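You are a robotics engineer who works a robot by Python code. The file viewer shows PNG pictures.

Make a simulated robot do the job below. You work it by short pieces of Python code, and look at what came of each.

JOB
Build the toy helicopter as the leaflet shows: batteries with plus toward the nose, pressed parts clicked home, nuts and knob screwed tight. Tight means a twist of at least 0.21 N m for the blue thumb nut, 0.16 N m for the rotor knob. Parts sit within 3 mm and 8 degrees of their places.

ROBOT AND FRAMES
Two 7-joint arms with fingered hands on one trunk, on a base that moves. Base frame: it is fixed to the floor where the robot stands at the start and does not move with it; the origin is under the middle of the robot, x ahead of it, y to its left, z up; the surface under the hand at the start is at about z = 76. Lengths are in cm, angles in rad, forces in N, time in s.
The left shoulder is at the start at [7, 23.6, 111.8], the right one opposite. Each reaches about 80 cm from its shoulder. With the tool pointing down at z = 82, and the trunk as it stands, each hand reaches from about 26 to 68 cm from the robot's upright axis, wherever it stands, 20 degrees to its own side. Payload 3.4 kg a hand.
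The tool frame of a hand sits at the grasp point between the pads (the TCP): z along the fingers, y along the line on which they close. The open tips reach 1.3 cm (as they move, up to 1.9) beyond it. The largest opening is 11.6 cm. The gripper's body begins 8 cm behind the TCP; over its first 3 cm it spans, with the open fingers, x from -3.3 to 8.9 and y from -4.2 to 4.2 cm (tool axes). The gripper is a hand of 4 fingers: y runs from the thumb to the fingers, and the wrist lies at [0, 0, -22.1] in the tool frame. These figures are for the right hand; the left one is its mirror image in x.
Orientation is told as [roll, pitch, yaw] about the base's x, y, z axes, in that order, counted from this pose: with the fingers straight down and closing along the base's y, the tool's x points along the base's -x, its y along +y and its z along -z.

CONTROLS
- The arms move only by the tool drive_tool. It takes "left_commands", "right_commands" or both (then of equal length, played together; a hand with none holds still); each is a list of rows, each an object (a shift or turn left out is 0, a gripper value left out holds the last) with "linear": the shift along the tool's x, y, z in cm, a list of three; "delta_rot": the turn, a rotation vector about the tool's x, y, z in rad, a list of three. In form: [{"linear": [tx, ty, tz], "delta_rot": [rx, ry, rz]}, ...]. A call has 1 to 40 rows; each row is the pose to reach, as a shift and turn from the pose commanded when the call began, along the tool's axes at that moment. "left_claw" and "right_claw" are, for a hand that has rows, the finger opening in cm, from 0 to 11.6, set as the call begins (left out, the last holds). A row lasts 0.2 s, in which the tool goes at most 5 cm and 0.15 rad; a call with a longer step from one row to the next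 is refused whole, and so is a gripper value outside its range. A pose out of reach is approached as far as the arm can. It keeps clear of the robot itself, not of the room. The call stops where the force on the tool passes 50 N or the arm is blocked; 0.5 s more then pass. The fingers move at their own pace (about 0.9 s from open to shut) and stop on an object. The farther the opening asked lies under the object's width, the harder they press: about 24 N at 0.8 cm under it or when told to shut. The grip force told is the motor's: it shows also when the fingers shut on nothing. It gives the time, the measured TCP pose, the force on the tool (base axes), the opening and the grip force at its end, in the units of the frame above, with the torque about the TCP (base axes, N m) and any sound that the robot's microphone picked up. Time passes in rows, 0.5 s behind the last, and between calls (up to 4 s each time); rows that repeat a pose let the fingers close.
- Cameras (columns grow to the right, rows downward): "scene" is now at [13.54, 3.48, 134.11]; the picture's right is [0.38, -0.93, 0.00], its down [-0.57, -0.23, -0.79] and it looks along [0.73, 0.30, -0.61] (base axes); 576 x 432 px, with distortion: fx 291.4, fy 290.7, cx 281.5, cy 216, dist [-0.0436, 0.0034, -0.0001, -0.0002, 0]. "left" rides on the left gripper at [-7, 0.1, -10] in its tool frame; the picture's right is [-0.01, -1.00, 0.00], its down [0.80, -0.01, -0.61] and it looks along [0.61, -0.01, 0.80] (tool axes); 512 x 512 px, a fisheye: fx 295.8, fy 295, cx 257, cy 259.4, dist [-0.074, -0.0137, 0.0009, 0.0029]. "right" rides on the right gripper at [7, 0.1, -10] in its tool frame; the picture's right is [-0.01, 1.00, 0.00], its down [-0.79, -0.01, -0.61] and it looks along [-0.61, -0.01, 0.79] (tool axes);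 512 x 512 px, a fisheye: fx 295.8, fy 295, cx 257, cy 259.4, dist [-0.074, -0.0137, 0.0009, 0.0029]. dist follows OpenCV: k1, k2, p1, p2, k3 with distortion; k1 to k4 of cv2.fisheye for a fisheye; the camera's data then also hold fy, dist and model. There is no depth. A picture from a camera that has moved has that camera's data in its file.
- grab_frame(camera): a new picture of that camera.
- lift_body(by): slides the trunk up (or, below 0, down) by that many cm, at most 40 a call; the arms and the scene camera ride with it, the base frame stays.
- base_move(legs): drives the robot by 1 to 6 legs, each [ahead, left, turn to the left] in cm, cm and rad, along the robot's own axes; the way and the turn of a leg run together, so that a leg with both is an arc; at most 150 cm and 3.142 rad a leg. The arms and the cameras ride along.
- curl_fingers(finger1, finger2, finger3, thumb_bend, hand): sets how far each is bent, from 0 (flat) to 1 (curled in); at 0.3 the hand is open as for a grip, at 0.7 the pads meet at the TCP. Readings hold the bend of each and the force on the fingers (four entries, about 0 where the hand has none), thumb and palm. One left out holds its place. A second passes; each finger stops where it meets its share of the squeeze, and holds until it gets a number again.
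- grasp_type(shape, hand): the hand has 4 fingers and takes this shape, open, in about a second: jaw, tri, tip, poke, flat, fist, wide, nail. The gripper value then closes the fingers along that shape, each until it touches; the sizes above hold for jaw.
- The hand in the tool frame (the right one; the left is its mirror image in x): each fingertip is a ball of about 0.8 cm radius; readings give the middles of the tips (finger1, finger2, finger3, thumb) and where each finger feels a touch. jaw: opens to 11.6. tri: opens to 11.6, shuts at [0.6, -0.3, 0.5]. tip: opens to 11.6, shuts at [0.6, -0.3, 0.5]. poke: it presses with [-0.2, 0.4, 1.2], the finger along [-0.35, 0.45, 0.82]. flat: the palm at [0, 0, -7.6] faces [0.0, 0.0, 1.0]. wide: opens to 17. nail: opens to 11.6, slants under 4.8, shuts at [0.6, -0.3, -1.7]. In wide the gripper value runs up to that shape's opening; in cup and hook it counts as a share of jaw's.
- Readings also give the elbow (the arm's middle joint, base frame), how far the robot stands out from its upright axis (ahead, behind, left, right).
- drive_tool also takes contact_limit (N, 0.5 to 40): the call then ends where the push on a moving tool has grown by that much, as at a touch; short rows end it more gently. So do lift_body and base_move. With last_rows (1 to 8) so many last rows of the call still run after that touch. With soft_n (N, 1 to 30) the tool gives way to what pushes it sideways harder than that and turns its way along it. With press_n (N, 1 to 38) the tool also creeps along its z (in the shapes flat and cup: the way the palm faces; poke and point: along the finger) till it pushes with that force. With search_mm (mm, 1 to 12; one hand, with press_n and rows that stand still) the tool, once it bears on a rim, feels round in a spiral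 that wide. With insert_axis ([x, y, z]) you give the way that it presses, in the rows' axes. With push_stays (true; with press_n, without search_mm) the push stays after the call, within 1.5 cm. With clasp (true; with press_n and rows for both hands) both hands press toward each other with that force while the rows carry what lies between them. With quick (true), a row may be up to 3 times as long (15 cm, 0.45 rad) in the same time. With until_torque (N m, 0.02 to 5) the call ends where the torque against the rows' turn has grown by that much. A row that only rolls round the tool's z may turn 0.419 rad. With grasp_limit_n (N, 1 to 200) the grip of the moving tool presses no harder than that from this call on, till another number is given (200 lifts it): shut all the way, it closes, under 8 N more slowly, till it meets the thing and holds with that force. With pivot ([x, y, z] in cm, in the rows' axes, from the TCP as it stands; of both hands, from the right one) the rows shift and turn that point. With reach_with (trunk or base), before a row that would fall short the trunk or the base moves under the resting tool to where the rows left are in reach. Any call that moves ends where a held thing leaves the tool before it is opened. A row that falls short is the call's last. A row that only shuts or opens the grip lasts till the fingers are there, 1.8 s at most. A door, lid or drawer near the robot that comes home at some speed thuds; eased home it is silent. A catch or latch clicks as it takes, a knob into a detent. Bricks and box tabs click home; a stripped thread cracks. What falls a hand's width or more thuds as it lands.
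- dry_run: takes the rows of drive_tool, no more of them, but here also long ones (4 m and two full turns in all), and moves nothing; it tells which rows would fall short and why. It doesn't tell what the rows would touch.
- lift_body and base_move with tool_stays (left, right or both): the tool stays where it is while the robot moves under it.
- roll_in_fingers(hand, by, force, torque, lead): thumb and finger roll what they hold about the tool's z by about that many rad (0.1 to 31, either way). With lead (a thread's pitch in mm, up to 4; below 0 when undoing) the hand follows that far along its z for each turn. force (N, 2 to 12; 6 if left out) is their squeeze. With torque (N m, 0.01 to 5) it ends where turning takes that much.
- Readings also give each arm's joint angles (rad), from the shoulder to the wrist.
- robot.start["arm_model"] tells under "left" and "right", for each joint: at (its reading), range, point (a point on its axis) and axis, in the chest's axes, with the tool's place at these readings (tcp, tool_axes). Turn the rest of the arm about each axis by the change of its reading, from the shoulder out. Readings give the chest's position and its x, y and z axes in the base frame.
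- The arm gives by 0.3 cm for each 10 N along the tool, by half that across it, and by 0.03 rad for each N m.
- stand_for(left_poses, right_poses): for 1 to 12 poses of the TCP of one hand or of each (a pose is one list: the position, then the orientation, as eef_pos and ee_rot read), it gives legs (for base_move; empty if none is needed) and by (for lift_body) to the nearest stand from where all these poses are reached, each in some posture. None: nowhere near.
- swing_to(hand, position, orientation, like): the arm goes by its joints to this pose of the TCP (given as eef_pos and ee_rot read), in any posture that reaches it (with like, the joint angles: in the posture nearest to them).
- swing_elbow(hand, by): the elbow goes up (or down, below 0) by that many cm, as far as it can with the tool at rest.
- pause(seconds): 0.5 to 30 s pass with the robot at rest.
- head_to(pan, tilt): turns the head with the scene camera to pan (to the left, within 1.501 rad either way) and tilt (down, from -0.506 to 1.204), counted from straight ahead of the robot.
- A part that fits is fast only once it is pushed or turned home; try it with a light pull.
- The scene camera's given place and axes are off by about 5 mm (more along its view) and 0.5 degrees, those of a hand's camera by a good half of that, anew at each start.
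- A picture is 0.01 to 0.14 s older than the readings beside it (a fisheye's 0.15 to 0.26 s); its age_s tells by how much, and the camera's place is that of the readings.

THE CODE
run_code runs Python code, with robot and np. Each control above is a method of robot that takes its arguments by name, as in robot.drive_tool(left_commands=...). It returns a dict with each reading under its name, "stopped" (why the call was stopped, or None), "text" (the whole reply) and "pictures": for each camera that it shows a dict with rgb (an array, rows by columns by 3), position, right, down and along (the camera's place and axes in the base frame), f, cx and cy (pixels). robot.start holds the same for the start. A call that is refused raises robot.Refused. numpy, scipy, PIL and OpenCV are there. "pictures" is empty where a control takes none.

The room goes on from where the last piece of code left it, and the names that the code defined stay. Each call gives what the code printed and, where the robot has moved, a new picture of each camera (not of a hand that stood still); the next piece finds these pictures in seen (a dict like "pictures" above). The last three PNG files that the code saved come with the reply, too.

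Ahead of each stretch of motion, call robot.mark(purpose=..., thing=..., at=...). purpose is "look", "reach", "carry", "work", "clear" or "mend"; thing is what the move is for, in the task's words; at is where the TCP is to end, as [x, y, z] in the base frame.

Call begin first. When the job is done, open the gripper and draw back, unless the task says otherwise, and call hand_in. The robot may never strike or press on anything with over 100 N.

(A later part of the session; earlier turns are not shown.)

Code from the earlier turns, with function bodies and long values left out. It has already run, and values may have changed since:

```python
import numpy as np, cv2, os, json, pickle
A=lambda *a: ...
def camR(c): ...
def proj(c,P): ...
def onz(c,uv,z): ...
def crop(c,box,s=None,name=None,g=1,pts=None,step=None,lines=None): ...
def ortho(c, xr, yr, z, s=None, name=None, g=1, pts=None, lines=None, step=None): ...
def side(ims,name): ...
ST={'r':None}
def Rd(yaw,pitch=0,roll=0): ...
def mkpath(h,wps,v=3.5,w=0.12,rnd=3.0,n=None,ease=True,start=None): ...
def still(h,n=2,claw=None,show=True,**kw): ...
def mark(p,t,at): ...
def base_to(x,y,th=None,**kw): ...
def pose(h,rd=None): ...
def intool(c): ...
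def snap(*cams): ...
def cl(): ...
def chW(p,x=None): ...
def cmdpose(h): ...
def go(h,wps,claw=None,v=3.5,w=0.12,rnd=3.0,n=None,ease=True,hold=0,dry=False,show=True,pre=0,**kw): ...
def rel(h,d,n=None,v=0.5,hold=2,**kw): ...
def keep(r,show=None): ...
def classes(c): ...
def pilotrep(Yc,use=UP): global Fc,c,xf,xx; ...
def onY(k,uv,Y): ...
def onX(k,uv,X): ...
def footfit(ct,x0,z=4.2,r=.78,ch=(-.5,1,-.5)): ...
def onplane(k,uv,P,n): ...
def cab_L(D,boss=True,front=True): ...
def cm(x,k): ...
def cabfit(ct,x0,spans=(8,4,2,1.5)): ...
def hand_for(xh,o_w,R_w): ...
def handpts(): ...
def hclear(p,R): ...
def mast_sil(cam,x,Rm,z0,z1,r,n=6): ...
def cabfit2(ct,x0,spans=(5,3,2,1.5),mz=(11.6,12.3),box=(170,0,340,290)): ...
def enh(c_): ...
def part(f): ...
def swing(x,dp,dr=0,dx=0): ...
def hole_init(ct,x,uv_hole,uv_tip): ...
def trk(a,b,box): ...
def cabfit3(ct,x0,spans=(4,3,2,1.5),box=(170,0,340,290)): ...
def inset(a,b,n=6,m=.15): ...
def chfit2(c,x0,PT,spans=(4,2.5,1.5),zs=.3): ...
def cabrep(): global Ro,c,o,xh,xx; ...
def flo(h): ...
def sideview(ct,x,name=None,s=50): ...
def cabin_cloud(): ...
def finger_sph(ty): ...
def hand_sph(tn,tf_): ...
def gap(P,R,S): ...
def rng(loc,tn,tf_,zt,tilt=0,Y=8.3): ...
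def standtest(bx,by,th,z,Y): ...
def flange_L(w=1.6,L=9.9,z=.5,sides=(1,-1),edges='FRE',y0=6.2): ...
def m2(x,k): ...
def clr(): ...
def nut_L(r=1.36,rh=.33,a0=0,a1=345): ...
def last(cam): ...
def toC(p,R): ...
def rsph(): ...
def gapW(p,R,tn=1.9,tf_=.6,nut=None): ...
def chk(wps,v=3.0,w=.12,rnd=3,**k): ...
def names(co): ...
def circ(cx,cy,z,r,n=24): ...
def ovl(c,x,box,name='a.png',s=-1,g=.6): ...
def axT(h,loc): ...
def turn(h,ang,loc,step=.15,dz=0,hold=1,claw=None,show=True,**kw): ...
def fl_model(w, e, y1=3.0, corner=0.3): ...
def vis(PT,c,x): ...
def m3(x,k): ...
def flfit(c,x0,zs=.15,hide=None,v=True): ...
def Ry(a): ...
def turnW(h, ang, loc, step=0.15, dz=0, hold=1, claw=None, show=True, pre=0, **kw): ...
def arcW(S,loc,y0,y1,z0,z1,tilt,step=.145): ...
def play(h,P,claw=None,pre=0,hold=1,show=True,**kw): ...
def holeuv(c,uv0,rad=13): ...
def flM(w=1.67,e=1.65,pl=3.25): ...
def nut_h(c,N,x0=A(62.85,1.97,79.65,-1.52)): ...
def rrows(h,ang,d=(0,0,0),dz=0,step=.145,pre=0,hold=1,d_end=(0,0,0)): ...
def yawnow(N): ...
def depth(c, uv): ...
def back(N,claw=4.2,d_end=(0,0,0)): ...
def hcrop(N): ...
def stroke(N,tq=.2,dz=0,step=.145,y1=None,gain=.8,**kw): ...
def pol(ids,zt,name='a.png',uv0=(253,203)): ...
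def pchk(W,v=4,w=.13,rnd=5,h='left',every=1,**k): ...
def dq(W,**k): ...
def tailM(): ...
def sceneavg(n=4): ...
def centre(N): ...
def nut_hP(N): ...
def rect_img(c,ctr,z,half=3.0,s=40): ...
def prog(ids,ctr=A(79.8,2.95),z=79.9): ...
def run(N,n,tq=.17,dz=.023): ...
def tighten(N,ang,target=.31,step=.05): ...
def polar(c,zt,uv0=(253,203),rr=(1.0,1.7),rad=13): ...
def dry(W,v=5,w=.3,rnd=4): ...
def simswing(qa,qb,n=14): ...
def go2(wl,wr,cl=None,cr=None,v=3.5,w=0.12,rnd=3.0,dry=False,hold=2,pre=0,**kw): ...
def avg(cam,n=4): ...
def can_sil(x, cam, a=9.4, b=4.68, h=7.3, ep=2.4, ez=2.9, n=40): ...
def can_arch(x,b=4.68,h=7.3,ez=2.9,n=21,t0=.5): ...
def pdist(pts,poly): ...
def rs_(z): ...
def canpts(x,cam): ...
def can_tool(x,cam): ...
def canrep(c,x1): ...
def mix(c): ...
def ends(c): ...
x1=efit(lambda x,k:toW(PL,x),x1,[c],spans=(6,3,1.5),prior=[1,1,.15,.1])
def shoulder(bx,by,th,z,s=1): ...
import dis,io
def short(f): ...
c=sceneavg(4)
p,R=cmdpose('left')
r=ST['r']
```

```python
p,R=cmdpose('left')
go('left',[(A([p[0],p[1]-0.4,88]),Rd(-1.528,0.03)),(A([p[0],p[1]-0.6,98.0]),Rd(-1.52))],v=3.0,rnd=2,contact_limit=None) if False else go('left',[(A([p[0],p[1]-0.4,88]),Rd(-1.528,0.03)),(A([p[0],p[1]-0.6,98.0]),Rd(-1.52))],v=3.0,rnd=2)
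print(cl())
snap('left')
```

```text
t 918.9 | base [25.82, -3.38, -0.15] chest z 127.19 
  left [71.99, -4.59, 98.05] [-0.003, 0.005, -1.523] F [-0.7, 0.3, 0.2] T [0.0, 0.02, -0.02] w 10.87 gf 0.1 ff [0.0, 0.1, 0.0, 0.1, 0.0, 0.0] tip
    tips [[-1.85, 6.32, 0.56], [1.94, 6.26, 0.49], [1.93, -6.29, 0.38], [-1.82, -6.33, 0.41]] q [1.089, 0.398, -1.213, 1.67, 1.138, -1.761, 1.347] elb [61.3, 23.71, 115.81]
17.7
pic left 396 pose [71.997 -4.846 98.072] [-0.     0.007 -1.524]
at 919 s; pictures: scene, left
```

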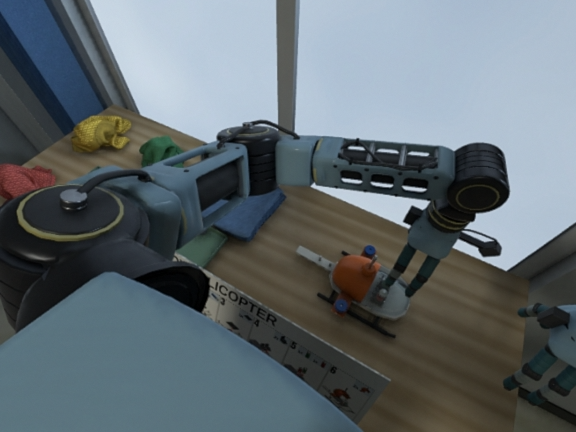

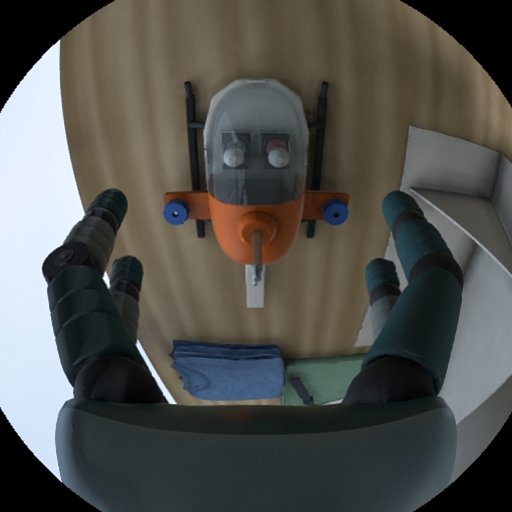

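```python
mark('reach','tail boom',[39.3,71.7,84.5])
base_to(24.8,12,-0.15)
print(cl())
snap('scene','left','right')
```

```text
t 920.8 | base [25.26, 12.3, -0.148] chest z 127.24 
  left [70.95, 11.5, 97.94] [-0.003, 0.003, -1.52] F [-0.5, -0.1, -0.9] T [-0.01, -0.03, -0.01] w 10.87 gf 0.0 ff [0.0, 0.1, 0.0, 0.1, 0.0, 0.0] tip
  right [66.67, -11.11, 97.06] [0.005, -0.005, 1.592] F [0.4, 0.1, 0.0] T [0.0, 0.0, 0.0] w 11.51 gf 0.1 ff [0.1, 0.0, 0.1, 0.0, 0.1, 0.1] jaw
18.5
pic scene 397
pic left 398 pose [71.095 11.13  97.912] [-0.002  0.003 -1.521]
pic right 399 pose [ 66.777 -11.097  96.962] [ 0.003 -0.005  1.595]
at 921 s; pictures: scene, right, left
```

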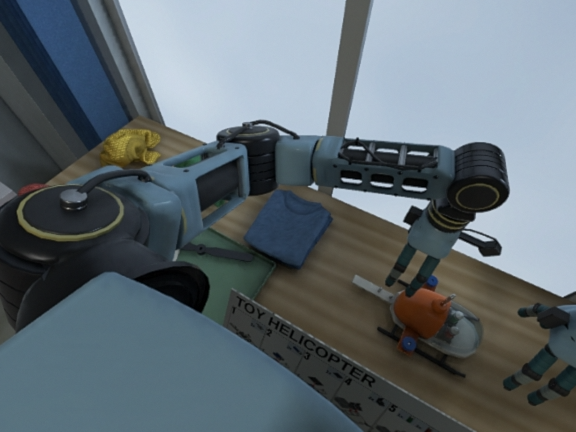

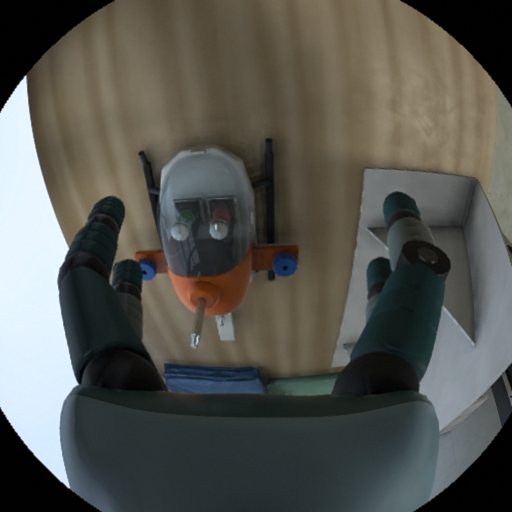

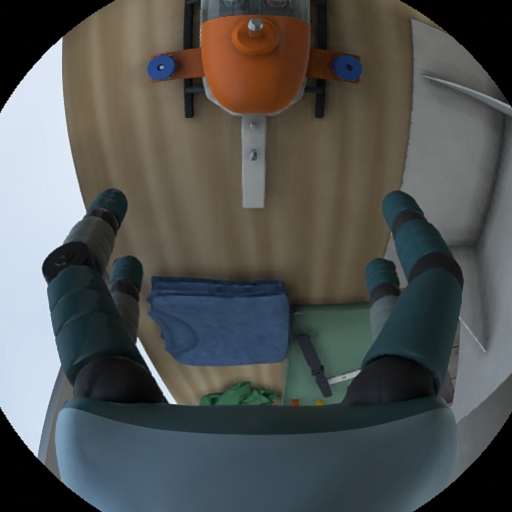

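```python
cL=avg('left',6); cR=avg('right',6); cS=sceneavg(6)
print(x1)
a=crop(cL,(215,90,295,220),s=8,name=None,step=10)
b=crop(cS,(340,260,420,320),s=10,name=None,step=10)
side([a,b],'a.png')
TL0=cL;TS0=cS;TR0=cR
print([k for k in cL.keys()])
```

```text
[71.468  2.365 79.303 -1.511]
['position', 'right', 'down', 'along', 'f', 'cx', 'cy', 'fy', 'dist', 'model', 'age_s', 'rgb', 'cam', 'rd', 'id', 'p0', 'C0']
at 921 s; pictures: a.png
```

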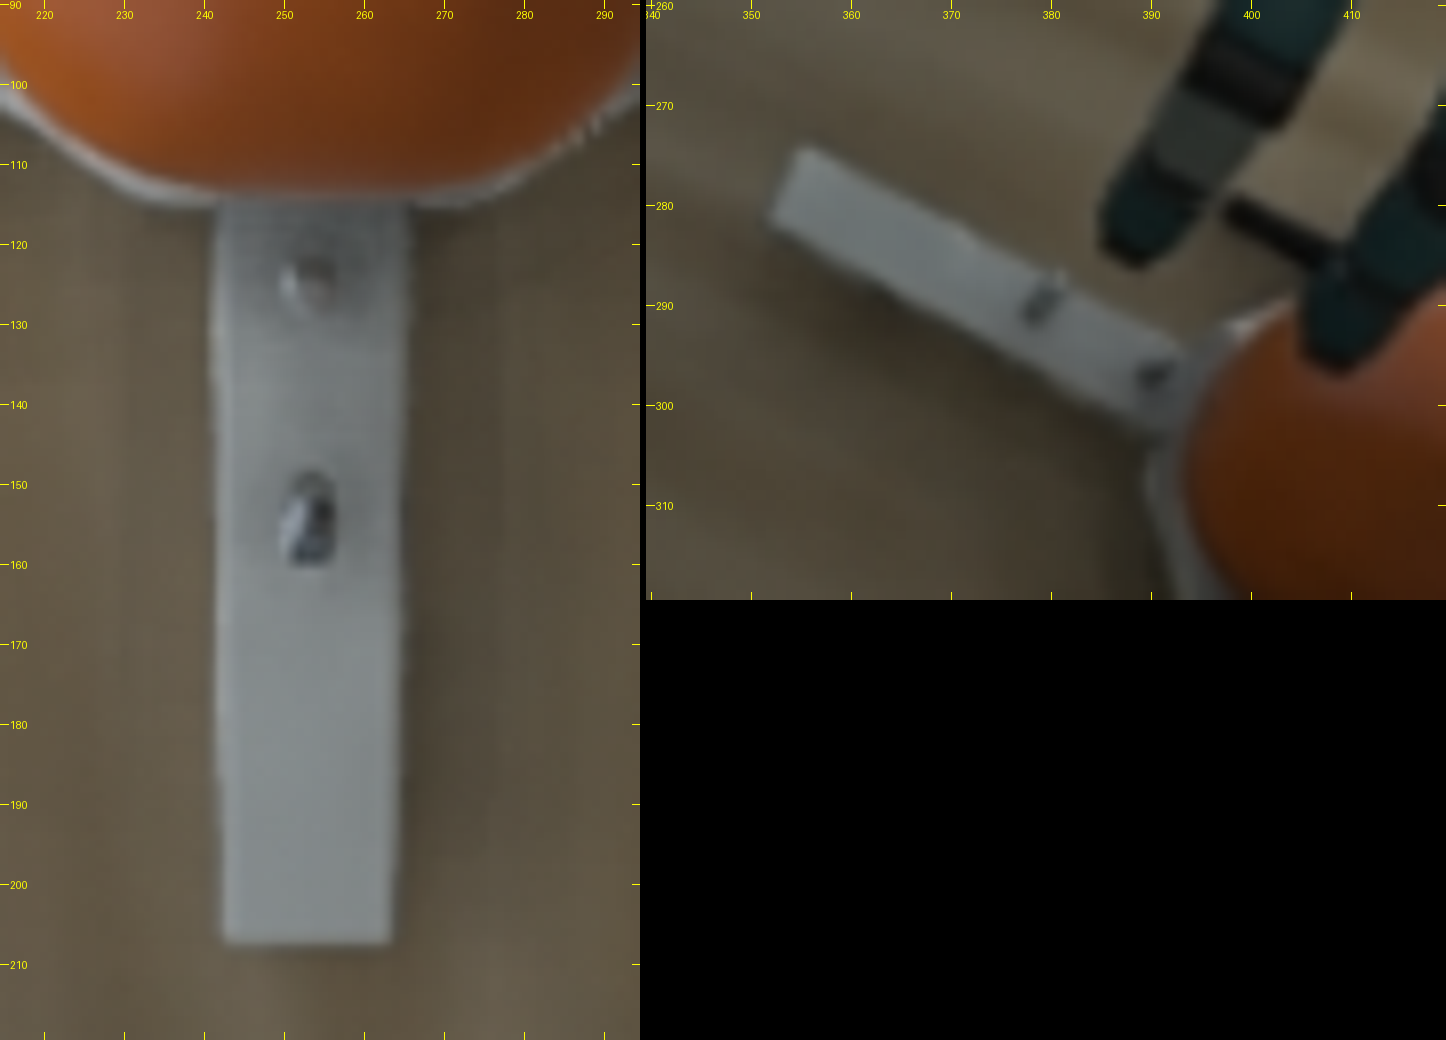

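```python
z0=79.45
for nm,uv,z in [('pin base',(253.3,124.6),z0),('pin top',(253.2,125.5),z0+1.1),('stud base',(253.4,151.5),z0),('stud top',(253,157),z0+2.4),('endL',(242.3,207.4),z0),('endR',(263.3,207.4),z0),('rootL',(241,125),z0),('rootR',(265.5,125),z0),('cab',(253,114),z0)]:
    print(nm,np.round(onz(cL,uv,z),2))
for nm,uv,z in [('pin base',(389.8,297.7),z0),('stud base',(378,291),z0),('stud top',(381,286.8),z0+2.4),('endL',(355,273.7),z0),('endR',(351.7,281.3),z0)]:
    print('S',nm,np.round(onz(cS,uv,z),2))
print(chW([-7,0,0]),chW([-10,0,0]),chW([-16.3,0,0]))
W=[(A([70,22,98]),Rd(-1.0)),(A([62,44,95]),Rd(0.1)),(A([47,66,91]),Rd(1.2)),(A([39.25,71.7,85.5]),Rd(1.64))]
pchk(W,v=4,w=0.14,rnd=5,every=2)
```

```text
pin base [71.31  9.77 79.45]
pin top [71.32  9.64 80.55]
stud base [71.15 12.65 79.45]
stud top [71.18 12.47 81.85]
endL [72.02 19.16 79.45]
endR [69.74 19.05 79.45]
rootL [72.5   9.86 79.45]
rootR [70.14  9.74 79.45]
cab [71.4   8.65 79.45]
S pin base [70.9   8.55 79.45]
S stud base [70.86 11.6  79.45]
S stud top [70.99 11.6  81.85]
S endL [71.8  18.27 79.45]
S endR [69.51 18.03 79.45]
[71.137  9.454 79.579] [70.992 12.451 79.579] [70.688 18.743 79.579]
leaflet hand/arm, cabin: [(16.8, 18.5, 9.9), (16.1, 19.5, 14.5), (15.3, 21.1, 18.0), (14.3, 22.4, 21.9), (13.7, 23.2, 26.4), (13.5, 23.7, 31.0), (14.1, 24.0, 36.1), (15.7, 25.0, 41.9), (19.2, 26.7, 47.6), (24.1, 26.7, 53.5), (29.3, 26.7, 59.2), (33.2, 26.7, 64.3), (35.1, 26.7, 67.0)]
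q end [ 0.88  2.13 -2.08  1.73  2.02 -0.47  2.58]
dry 25 every row is in reach
at 921 s; pictures: scene
```

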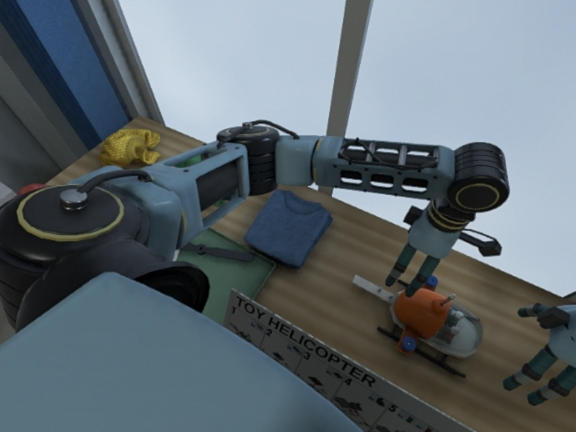

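```python
mark('reach','tail boom',[39.25,71.7,84.5])
W[-1]=(A([39.25,71.7,84.5]),Rd(1.64))
go('left',W,claw=4.6,v=4,w=0.14,rnd=5,hold=1)
print(cl())
```

```text
t 927.0 | base [25.26, 12.3, -0.148] chest z 127.0 
  left [38.9, 71.96, 84.69] [0.0, 0.003, 1.643] F [-0.6, 0.2, 0.1] T [0.01, 0.04, 0.01] w 4.48 gf 0.0 ff [0.1, 0.1, 0.1, 0.0, 0.0, 0.1] tip
    tips [[-1.87, 3.11, 0.39], [1.89, 3.11, 0.37], [1.87, -3.13, 0.4], [-1.83, -3.09, 0.59]] q [0.768, 2.084, -2.056, 1.714, 2.183, -0.405, 2.466] elb [30.57, 61.11, 134.18]
26.4
at 927 s; pictures: scene, left
```

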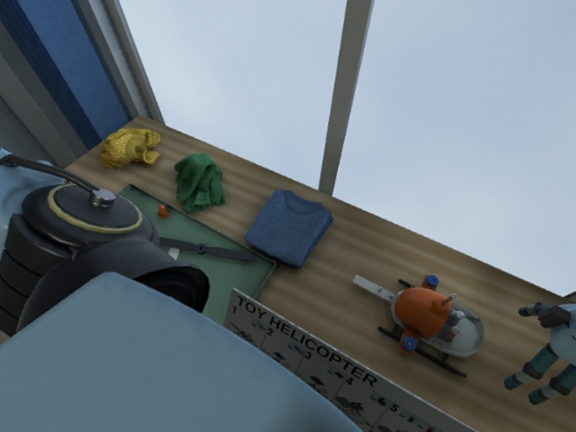

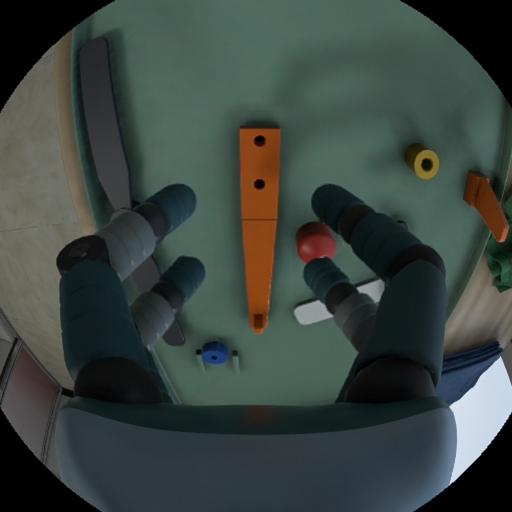

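```python
c=avg('left',6); B0=c
print(pose('left'))
a=crop(c,(225,115,300,345),s=4,name=None,step=10,g=0.8)
b=ortho(c,(26,64),(44,86),77.0,s=22,name=None,g=0.7)
side([a,b],'a.png')
```

```text
(array([38.883, 71.87 , 84.57 ]), array([[ 0.071, -0.997, -0.001],
       [-0.997, -0.071, -0.002],
       [ 0.002,  0.001, -1.   ]]))
at 927 s; pictures: a.png
```

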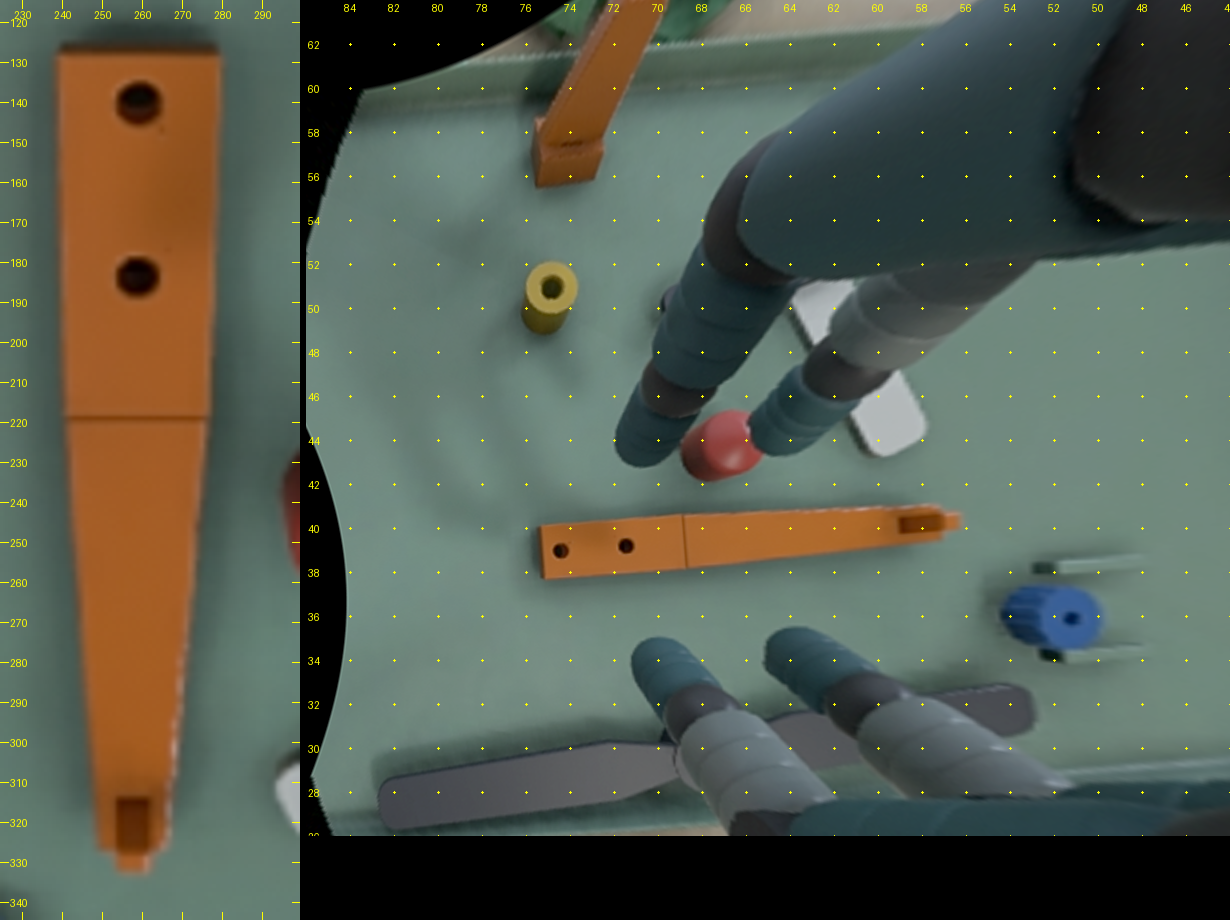

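```python
for z in (77.3,77.5):
    print('z',z)
    Q={}
    for nm,uv in [('h1',(259.2,140.3)),('h2',(258.8,183.7)),('cL',(238.6,128.2)),('cR',(279.9,128.2)),('sL',(240.6,218.5)),('sR',(276.8,218.5)),('eL',(248.3,327)),('eR',(266.5,327)),('pegL',(253.2,314)),('pegR',(261.8,314))]:
        Q[nm]=onz(c,uv,z);print(nm,np.round(Q[nm],2),end='; ')
    print()
    d=Q['h1']-Q['h2'];print('holes',np.linalg.norm(d),np.arctan2(d[1],d[0]),'w',np.linalg.norm(Q['cL']-Q['cR']),np.linalg.norm(Q['sL']-Q['sR']))
    d=(Q['cL']+Q['cR'])/2-(Q['eL']+Q['eR'])/2;print('axis',np.linalg.norm(d),np.arctan2(d[1],d[0]))
print('knob',onz(c,(316,247),78.3))
```

```text
z 77.3
h1 [38.94 74.5  77.3 ]; h2 [39.16 71.58 77.3 ]; cL [37.67 75.2  77.3 ]; cR [40.09 75.4  77.3 ]; sL [38.14 68.91 77.3 ]; sR [40.58 69.1  77.3 ]; eL [39.35 57.45 77.3 ]; eR [41.04 57.58 77.3 ]; pegL [39.68 59.34 77.3 ]; pegR [40.43 59.4  77.3 ]; 
holes 2.92932461975479 1.6442872957037247 w 2.430379837664207 2.4465397047392794
axis 17.83595391408409 1.644749445223728
z 77.5
h1 [38.93 74.55 77.5 ]; h2 [39.15 71.67 77.5 ]; cL [37.68 75.24 77.5 ]; cR [40.07 75.44 77.5 ]; sL [38.15 69.03 77.5 ]; sR [40.56 69.22 77.5 ]; eL [39.34 57.7  77.5 ]; eR [41.01 57.82 77.5 ]; pegL [39.66 59.57 77.5 ]; pegR [40.41 59.63 77.5 ]; 
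holes 2.8954654290891915 1.6442872957037236 w 2.402287801104538 2.4182608810899393
axis 17.62979343592916 1.6447494452237283
knob [43.43  67.669 78.3  ]
at 927 s; pictures: none, as the robot has not moved
```

```python
T=A([39.135,71.87,77.88])
mark('reach','tail boom',T)
go('left',[(T+A([0,0,2.5]),Rd(1.645)),(T,Rd(1.645))],claw=3.8,v=1.5,rnd=1,hold=1,contact_limit=3)
c=avg('left',3);print(pose('left'))
crop(c,(156,130,356,350),s=4,name='a.png',g=0.8)
```

```text
t 930.2 | base [25.26, 12.3, -0.148] chest z 127.0 
  left [39.2, 71.86, 77.92] [0.002, 0.003, 1.643] F [0.5, 0.1, -0.7] T [0.01, 0.02, 0.01] w 3.64 gf 0.0 ff [0.1, 0.1, 0.0, 0.1, 0.1, 0.0] tip
    tips [[-1.88, 2.71, 0.43], [1.92, 2.71, 0.47], [1.93, -2.69, 0.55], [-1.95, -2.69, 0.51]] q [0.97, 1.857, -2.346, 1.524, 2.354, -0.298, 2.354] elb [33.61, 62.29, 128.53]
(array([39.196, 71.888, 77.919]), array([[ 0.072, -0.997,  0.   ],
       [-0.997, -0.072, -0.004],
       [ 0.004,  0.   , -1.   ]]))
at 930 s; pictures: scene, left, a.png
```

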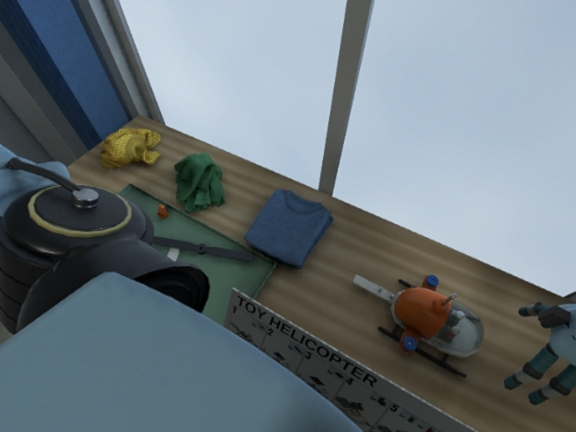

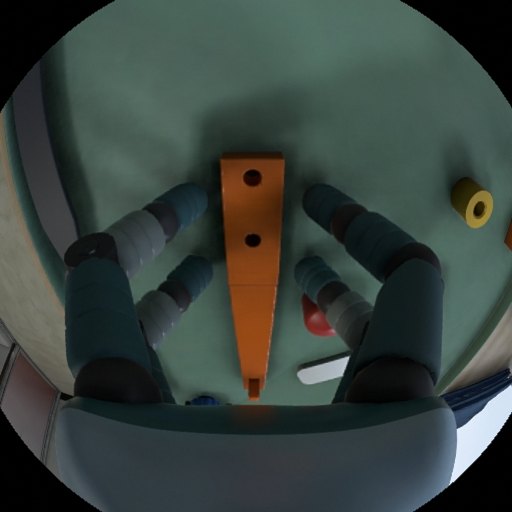

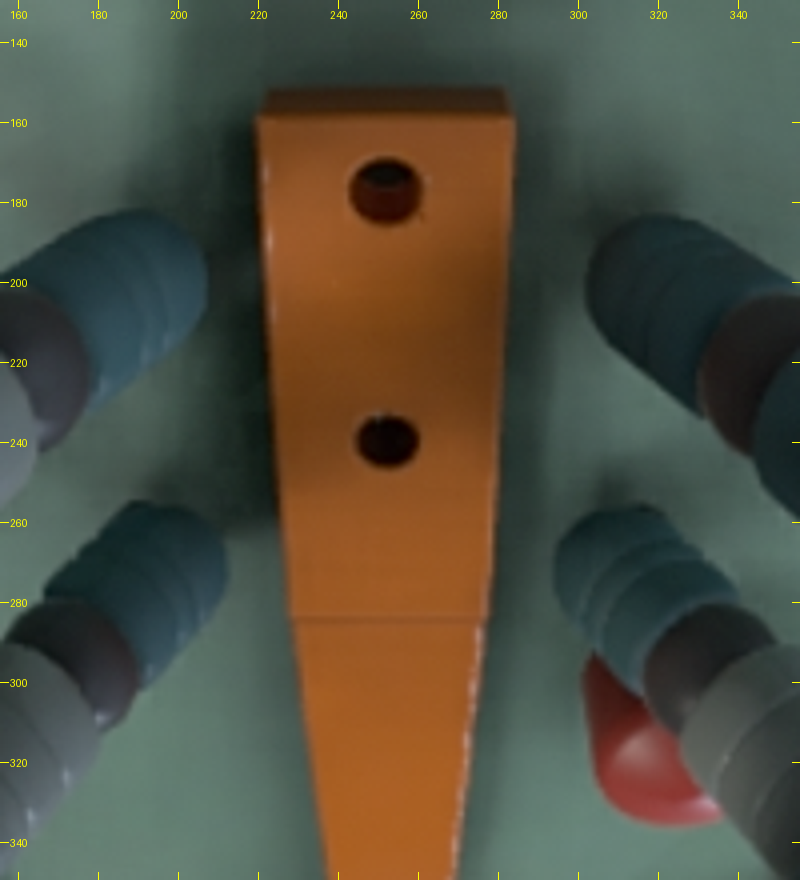

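```python
def ray(c,uv):
    p=A(c['position']);q=onz(c,uv,p[2]-10);d=q-p;return p,d/np.linalg.norm(d)
def tri(obs):
    M=np.zeros((3,3));b=np.zeros(3)
    for c_,uv in obs:
        p,d=ray(c_,uv);N_=np.eye(3)-np.outer(d,d);M+=N_;b+=N_@p
    X=np.linalg.solve(M,b)
    return X,[round(float(np.linalg.norm(np.cross(X-ray(c_,uv)[0],ray(c_,uv)[1]))),2) for c_,uv in obs]
B1=c
print(tri([(B0,(238.6,128.2)),(B1,(219.6,158.4))]))
print(tri([(B0,(279.9,128.2)),(B1,(284.2,158.6))]))
print(tri([(B0,(259.2,140.3)),(B1,(252,177.3))]))
print(tri([(B0,(258.8,183.7)),(B1,(252.3,239.7))]))
print(tri([(B0,(240.6,218.5)),(B1,(228.3,284.3))]))
for z in (77.4,77.5,77.6):
    a=onz(B1,(219.6,158.4),z);b=onz(B1,(284.2,158.6),z);print(z,a,b,np.linalg.norm(a-b))
for z in (76.3,76.5,76.7):
    a=onz(B1,(222,151.5),z);b=onz(B1,(281.5,151.5),z);print(z,a,b,np.linalg.norm(a-b))
```

```text
Traceback (most recent call last):
  File "code319", line 2, in ray
    p=A(c['position']);q=onz(c,uv,p[2]-10);d=q-p;return p,d/np.linalg.norm(d)
                         ~~~^^^^^^^^^^^^^^
  File "code319", line 2, in ray
    p=A(c['position']);q=onz(c,uv,p[2]-10);d=q-p;return p,d/np.linalg.norm(d)
                         ~~~^^^^^^^^^^^^^^
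  File "code319", line 2, in ray
    p=A(c['position']);q=onz(c,uv,p[2]-10);d=q-p;return p,d/np.linalg.norm(d)
                         ~~~^^^^^^^^^^^^^^
RecursionError: maximum recursion depth exceeded
at 930 s; pictures: none, as the robot has not moved
```

```python
short(onz);short(proj)
import types
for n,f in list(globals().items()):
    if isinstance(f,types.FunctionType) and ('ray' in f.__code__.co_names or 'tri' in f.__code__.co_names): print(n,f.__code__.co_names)
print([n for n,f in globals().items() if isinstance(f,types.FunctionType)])
```

```text
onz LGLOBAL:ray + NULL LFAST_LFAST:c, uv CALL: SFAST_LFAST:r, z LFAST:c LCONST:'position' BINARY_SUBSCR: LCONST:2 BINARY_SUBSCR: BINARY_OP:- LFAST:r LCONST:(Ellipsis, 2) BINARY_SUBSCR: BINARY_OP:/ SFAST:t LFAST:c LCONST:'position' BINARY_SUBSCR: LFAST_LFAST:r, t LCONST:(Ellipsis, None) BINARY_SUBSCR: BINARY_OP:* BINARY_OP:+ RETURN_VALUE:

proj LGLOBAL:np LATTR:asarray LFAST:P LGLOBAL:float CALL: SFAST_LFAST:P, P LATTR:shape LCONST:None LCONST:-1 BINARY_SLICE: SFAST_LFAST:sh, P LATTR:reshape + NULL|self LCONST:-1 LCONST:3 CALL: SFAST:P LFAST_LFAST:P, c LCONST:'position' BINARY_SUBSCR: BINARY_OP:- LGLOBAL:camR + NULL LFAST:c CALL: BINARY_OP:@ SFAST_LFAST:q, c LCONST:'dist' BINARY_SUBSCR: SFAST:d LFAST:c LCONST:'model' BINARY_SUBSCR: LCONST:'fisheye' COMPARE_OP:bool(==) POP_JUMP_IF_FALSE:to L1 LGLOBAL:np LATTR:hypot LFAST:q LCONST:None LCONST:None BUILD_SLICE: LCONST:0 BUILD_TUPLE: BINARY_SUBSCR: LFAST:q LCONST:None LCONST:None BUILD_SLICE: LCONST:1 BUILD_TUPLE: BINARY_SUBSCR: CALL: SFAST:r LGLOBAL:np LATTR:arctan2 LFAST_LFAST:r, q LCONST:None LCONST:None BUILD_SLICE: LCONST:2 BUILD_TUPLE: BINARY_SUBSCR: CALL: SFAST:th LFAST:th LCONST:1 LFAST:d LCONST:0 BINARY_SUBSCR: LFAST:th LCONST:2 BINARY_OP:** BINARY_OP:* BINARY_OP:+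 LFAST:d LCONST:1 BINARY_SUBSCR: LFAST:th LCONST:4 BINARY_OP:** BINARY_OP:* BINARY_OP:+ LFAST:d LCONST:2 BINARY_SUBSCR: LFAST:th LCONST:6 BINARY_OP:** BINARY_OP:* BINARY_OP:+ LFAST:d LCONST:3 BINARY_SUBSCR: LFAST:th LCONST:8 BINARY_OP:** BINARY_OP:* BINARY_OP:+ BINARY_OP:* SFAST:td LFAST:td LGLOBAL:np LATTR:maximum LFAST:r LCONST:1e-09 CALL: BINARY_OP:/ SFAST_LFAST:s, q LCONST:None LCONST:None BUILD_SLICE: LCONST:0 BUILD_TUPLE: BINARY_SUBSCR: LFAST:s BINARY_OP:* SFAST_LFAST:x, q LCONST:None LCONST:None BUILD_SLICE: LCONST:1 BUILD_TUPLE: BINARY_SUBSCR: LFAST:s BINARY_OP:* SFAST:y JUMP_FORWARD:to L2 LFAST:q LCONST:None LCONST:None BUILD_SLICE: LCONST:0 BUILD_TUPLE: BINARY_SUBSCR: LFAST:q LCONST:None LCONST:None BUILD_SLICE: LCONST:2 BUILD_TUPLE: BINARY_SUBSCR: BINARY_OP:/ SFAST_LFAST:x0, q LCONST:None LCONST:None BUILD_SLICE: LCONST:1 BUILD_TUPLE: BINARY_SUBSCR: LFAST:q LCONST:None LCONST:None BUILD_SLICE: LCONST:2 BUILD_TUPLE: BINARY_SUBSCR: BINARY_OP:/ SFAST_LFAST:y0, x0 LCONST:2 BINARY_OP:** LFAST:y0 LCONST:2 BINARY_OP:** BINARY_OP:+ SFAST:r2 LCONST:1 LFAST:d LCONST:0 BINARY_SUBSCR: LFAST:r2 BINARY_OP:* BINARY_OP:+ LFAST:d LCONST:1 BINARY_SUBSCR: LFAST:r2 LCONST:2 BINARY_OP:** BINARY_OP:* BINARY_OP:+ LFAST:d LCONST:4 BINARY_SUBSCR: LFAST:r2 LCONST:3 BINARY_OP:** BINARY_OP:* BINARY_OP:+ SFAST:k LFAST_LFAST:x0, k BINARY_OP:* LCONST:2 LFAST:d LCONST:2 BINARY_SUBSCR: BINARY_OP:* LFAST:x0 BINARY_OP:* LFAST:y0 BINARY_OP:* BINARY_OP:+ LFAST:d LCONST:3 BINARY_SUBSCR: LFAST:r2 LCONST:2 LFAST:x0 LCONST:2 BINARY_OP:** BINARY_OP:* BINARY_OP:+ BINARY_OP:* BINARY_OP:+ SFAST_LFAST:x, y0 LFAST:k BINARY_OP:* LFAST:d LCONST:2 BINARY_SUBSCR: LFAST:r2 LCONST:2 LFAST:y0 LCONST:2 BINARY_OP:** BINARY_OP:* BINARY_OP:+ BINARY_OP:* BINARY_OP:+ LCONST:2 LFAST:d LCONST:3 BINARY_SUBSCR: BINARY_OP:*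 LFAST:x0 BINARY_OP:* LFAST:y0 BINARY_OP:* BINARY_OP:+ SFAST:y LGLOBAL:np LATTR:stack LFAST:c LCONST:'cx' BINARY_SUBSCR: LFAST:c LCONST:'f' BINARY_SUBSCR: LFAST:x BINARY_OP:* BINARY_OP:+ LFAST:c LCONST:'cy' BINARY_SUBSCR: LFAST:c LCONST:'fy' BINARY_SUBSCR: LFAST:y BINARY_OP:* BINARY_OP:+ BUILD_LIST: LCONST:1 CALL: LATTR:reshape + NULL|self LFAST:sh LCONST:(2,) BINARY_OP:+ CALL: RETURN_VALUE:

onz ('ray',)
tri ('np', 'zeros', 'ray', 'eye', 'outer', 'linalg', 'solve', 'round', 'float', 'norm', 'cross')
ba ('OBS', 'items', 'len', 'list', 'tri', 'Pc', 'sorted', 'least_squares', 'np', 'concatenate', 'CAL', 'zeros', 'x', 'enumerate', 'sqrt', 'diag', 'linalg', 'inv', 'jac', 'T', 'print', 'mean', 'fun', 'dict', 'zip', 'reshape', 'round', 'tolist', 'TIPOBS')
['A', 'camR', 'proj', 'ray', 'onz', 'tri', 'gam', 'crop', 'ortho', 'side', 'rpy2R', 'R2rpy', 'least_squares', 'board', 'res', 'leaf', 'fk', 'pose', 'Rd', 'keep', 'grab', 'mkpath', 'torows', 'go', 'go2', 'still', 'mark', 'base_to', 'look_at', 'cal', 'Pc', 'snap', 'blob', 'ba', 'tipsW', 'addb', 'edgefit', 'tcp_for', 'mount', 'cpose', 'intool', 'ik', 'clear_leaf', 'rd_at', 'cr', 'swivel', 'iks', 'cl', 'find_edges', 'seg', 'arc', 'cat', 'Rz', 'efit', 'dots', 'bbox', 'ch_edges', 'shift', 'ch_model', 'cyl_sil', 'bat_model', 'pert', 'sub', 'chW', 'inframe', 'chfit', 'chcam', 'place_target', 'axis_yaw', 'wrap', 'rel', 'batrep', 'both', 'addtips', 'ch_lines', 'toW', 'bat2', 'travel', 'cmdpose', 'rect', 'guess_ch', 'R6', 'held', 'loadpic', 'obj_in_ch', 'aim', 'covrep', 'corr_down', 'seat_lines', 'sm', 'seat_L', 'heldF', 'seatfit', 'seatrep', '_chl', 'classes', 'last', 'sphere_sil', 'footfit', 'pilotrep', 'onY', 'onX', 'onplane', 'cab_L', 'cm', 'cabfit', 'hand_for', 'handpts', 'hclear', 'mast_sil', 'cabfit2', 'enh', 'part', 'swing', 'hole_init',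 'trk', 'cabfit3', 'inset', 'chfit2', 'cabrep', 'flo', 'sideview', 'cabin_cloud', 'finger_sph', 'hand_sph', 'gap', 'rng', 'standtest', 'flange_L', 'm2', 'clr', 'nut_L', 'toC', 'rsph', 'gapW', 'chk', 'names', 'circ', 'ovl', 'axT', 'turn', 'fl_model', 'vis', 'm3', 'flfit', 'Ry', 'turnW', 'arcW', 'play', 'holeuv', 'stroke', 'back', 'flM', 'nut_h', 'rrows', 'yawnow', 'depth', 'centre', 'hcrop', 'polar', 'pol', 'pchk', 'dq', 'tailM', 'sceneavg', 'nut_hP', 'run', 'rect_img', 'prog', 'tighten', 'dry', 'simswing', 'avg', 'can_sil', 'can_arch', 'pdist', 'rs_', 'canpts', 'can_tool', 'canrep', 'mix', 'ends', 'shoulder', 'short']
at 930 s; pictures: none, as the robot has not moved
```

```python
def ray(c,uv):
    uv=np.asarray(uv,float);sh=uv.shape[:-1];u=uv.reshape(-1,2)
    x=(u[:,0]-c['cx'])/c['f'];y=(u[:,1]-c['cy'])/c['fy'];d=c['dist']
    if c['model']=='fisheye':
        td=np.hypot(x,y);th=td.copy()
        for _ in range(20):
            f=th*(1+d[0]*th**2+d[1]*th**4+d[2]*th**6+d[3]*th**8)-td
            g=1+3*d[0]*th**2+5*d[1]*th**4+7*d[2]*th**6+9*d[3]*th**8
            th=th-f/g
        s=np.sin(th)/np.maximum(td,1e-9);q=np.stack([x*s,y*s,np.cos(th)],1)
    else:
        x0,y0=x.copy(),y.copy()
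        for _ in range(30):
            r2=x0**2+y0**2;k=1+d[0]*r2+d[1]*r2**2+d[4]*r2**3
            x0=(x-2*d[2]*x0*y0-d[3]*(r2+2*x0**2))/k;y0=(y-d[2]*(r2+2*y0**2)-2*d[3]*x0*y0)/k
        q=np.stack([x0,y0,np.ones_like(x0)],1);q/=np.linalg.norm(q,axis=1,keepdims=True)
    r=q@np.linalg.inv(camR(c))
    return (r/np.linalg.norm(r,axis=1,keepdims=True)).reshape(sh+(3,))
def tri(obs):
    M=np.zeros((3,3));b=np.zeros(3)
    for c_,uv in obs:
        p=A(c_['position']);d=ray(c_,uv);N_=np.eye(3)-np.outer(d,d);M+=N_;b+=N_@p
    X=np.linalg.solve(M,b)
    return X,[round(float(np.linalg.norm(np.cross(X-c_['position'],ray(c_,uv)))),2) for c_,uv in obs]
print(onz(B0,(259.2,140.3),77.5),proj(B0,onz(B0,(59.2,340.3),77.5)),proj(cS,onz(cS,(500,50),77)),onz(cS,(378,291),79.45))
B1=c
print(tri([(B0,(238.6,128.2)),(B1,(219.6,158.4))]))
print(tri([(B0,(279.9,128.2)),(B1,(284.2,158.6))]))
print(tri([(B0,(259.2,140.3)),(B1,(252,177.3))]))
print(tri([(B0,(258.8,183.7)),(B1,(252.3,239.7))]))
print(tri([(B0,(240.6,218.5)),(B1,(228.3,284.3))]))
for z in (77.4,77.5,77.6):
    a=onz(B1,(219.6,158.4),z);b=onz(B1,(284.2,158.6),z);print(z,a,b,np.linalg.norm(a-b))
for z in (76.3,76.5,76.7):
    a=onz(B1,(222,151.5),z);b=onz(B1,(281.5,151.5),z);print(z,a,b,np.linalg.norm(a-b))
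```

```text
[38.934 74.553 77.5  ] [ 59.2 340.3] [500.  50.] [70.856 11.6   79.45 ]
(array([37.549, 74.949, 76.004]), [0.07, 0.07])
(array([40.254, 75.052, 75.629]), [0.0, 0.0])
(array([38.95 , 74.163, 75.986]), [0.03, 0.03])
(array([39.168, 71.265, 76.565]), [0.02, 0.02])
(array([38.123, 68.735, 76.994]), [0.01, 0.01])
77.4 [37.629 75.454 77.4  ] [40.034 75.623 77.4  ] 2.410233570929254
77.5 [37.64  75.488 77.5  ] [40.021 75.655 77.5  ] 2.387371990277597
77.6 [37.65  75.522 77.6  ] [40.009 75.687 77.6  ] 2.3645104096259564
76.3 [37.605 75.397 76.3  ] [40.026 75.574 76.3  ] 2.4272284948432294
76.5 [37.624 75.459 76.5  ] [40.003 75.633 76.5  ] 2.385533298882126
76.7 [37.643 75.521 76.7  ] [39.98  75.693 76.7  ] 2.343838102921022
at 930 s; pictures: none, as the robot has not moved
```

```python
p,R=cmdpose('left')
go('left',[(A([39.15,71.87,77.6]),R)],n=3,ease=False,hold=1,contact_limit=1.5)
r=ST['r'];print(r['left_finger forces'],pose('left')[0],cmdpose('left')[0])
```

```text
t 931.5 | base [25.26, 12.3, -0.148] chest z 126.99 | STOP: stopped in row 4 (left hand): the force on the tool changed by as much as was asked; the commanded pose now li
  left [39.36, 71.94, 77.96] [0.002, 0.003, 1.643] F [-0.1, 0.2, 0.1] T [0.0, 0.02, -0.01] w 3.72 gf 0.0 ff [0.0, 0.0, 0.0, 0.1, 0.0, 0.0] tip
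    tips [[-1.88, 2.71, 0.43], [1.92, 2.71, 0.47], [1.93, -2.69, 0.55], [-1.95, -2.69, 0.51]] q [0.976, 1.852, -2.353, 1.518, 2.36, -0.298, 2.349] elb [33.81, 62.42, 128.25]
[0.0, 0.0, 0.0, 0.1, 0.0, 0.0] [39.319 71.964 77.864] [39.319 71.964 77.864]
at 932 s; pictures: scene
```

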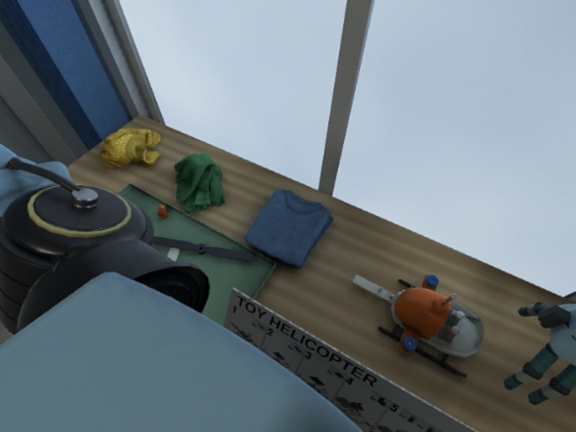

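```python
p,R=cmdpose('left')
go('left',[(A([39.17,71.9,77.76]),R)],n=1,ease=False,hold=8,claw=0,grasp_limit_n=12)
r=ST['r'];print(r['left_touch'],pose('left')[0],cmdpose('left')[0])
c=avg('left',3);crop(c,(156,130,356,350),s=4,name='a.png',g=0.8)
```

```text
t 933.4 | base [25.26, 12.3, -0.148] chest z 127.0 
  left [39.11, 71.8, 77.74] [0.001, 0.005, 1.645] F [-0.7, 0.5, 3.1] T [-0.04, 0.09, 0.02] w 2.03 gf 12.0 ff [13.9, 11.7, 12.6, 0.1, 11.7, 0.0] tip
    tips [[-1.92, 1.77, 0.39], [1.87, 1.78, 0.38], [1.95, -1.73, 0.41], [-1.94, -1.63, 0.39]] q [0.979, 1.852, -2.361, 1.518, 2.363, -0.295, 2.346] elb [33.46, 62.56, 128.21]
  > left_mean force: [-0.07, 0.0, 2.49]
  > left_touch: [[-1.93, 1.37, 0.69], [1.83, 1.17, 0.42], [1.9, -1.19, 0.47], [-1.8, -1.08, 0.45]]
[[-1.93, 1.37, 0.69], [1.83, 1.17, 0.42], [1.9, -1.19, 0.47], [-1.8, -1.08, 0.45]] [39.096 71.891 77.743] [39.106 71.884 77.65 ]
at 933 s; pictures: scene, left, a.png
```

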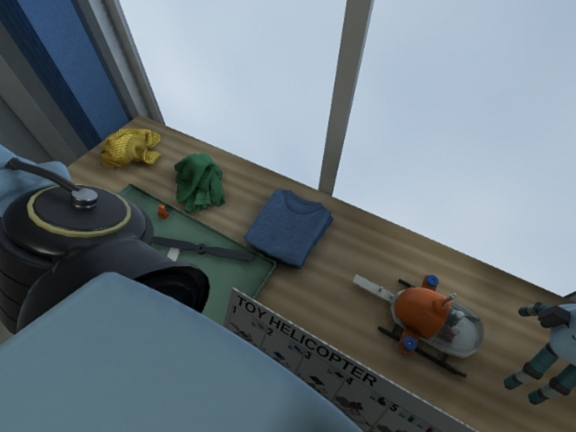

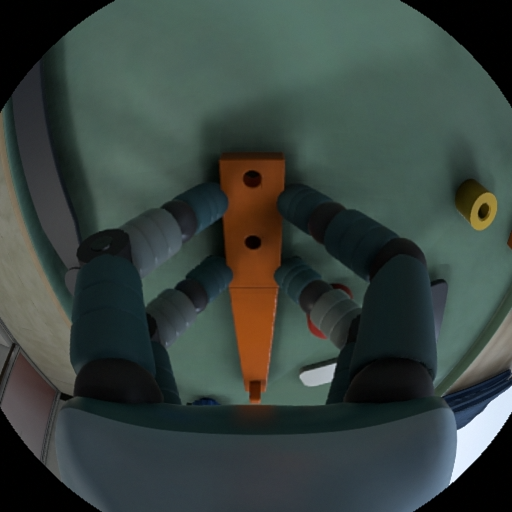

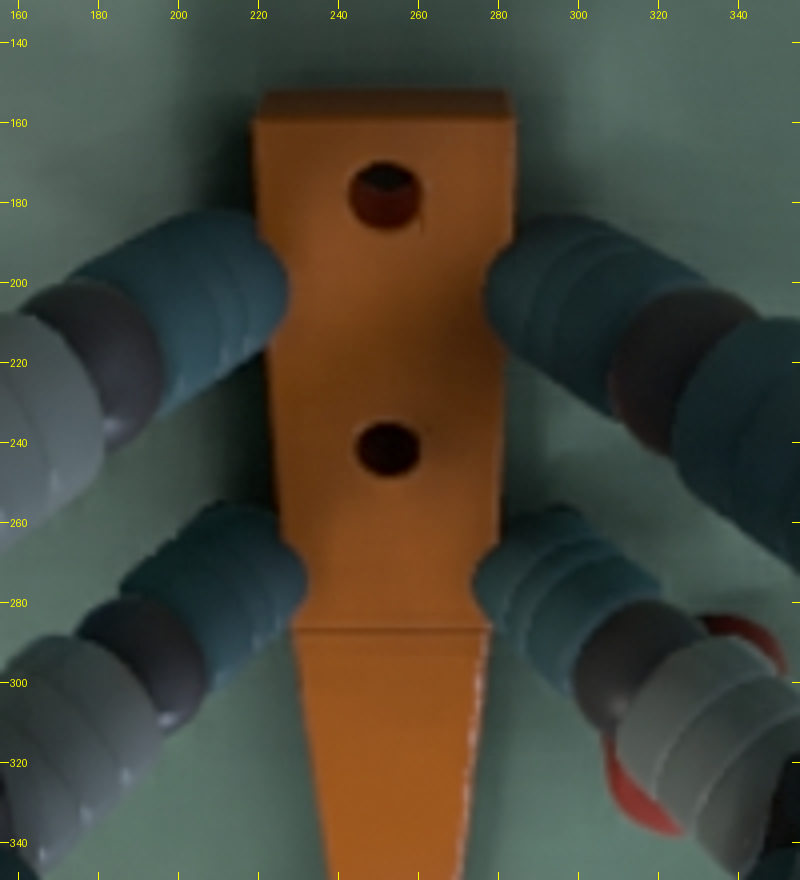

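```python
B2=c
p,R=cmdpose('left')
mark('carry','tail boom',[71.1,12.4,86])
go('left',[(p+A([0,0,2.0]),R),(p+A([0,0,6.0]),R)],v=1.2,rnd=0,hold=1)
r=ST['r'];print(r['left_touch'])
c=avg('left',3);B3=c
side([crop(B2,(196,130,316,410),s=3.5,g=0.8),crop(c,(196,130,316,410),s=3.5,g=0.8)],'a.png')
```

```text
t 935.3 | base [25.26, 12.3, -0.148] chest z 127.0 
  left [39.29, 71.78, 83.65] [0.002, 0.002, 1.643] F [0.4, 0.1, -0.2] T [0.0, -0.03, 0.01] w 2.03 gf 12.1 ff [11.9, 11.6, 11.3, 0.0, 12.0, 0.0] tip
    tips [[-1.92, 1.77, 0.39], [1.87, 1.78, 0.38], [1.95, -1.73, 0.41], [-1.94, -1.63, 0.39]] q [0.756, 2.042, -2.063, 1.695, 2.206, -0.379, 2.464] elb [31.38, 61.42, 133.42]
  > left_touch: [[-1.87, 1.21, 0.37], [1.89, 1.26, 0.36], [1.87, -1.19, 0.4], [-1.8, -1.09, 0.44]]
[[-1.87, 1.21, 0.37], [1.89, 1.26, 0.36], [1.87, -1.19, 0.4], [-1.8, -1.09, 0.44]]
Traceback (most recent call last):
  File "code324", line 7, in <module>
    side([crop(B2,(196,130,316,410),s=3.5,g=0.8),crop(c,(196,130,316,410),s=3.5,g=0.8)],'a.png')
          ~~~~^^^^^^^^^^^^^^^^^^^^^^^^^^^^^^^^^^
TypeError: 'float' object cannot be interpreted as an integer
at 935 s; pictures: scene, left
```

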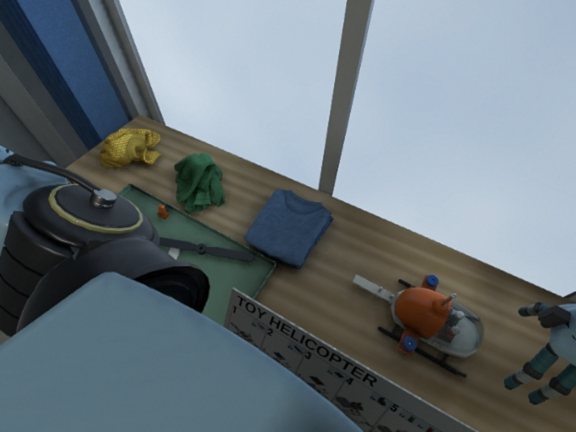

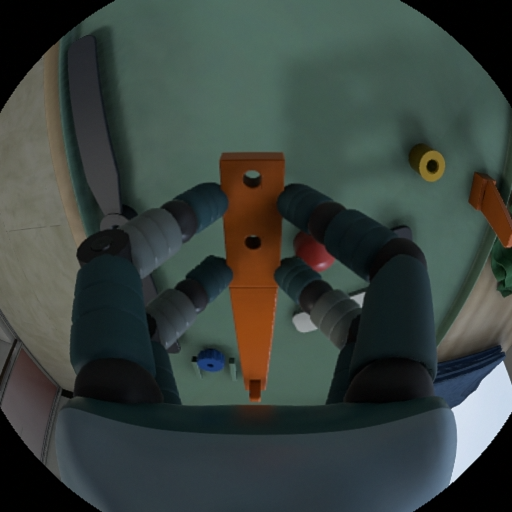

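```python
B3=avg('left',6)
side([crop(B2,(196,130,316,410),s=3,g=0.8),crop(B3,(196,130,316,410),s=3,g=0.8),crop(B3,(212,145,292,260),s=8,g=0.7,step=10)],'a.png')
ct=intool(B3);print(ct['position'])
for uv in [(252,178.5),(252.6,241.8),(219,159.5),(284.5,159.5),(228.3,287),(277.8,287),(245.5,390),(264.5,390)]:
    print(uv,np.round(onz(ct,uv,0.29),2))
```

```text
[ -7.108  -0.027 -10.05 ]
(252, 178.5) [-2.91  0.09  0.29]
(252.6, 241.8) [-0.    0.07  0.29]
(219, 159.5) [-3.7   1.3   0.29]
(284.5, 159.5) [-3.7  -1.09  0.29]
(228.3, 287) [2.64 1.24 0.29]
(277.8, 287) [ 2.63 -1.14  0.29]
(245.5, 390) [13.81  0.66  0.29]
(264.5, 390) [13.8  -0.81  0.29]
at 935 s; pictures: a.png
```

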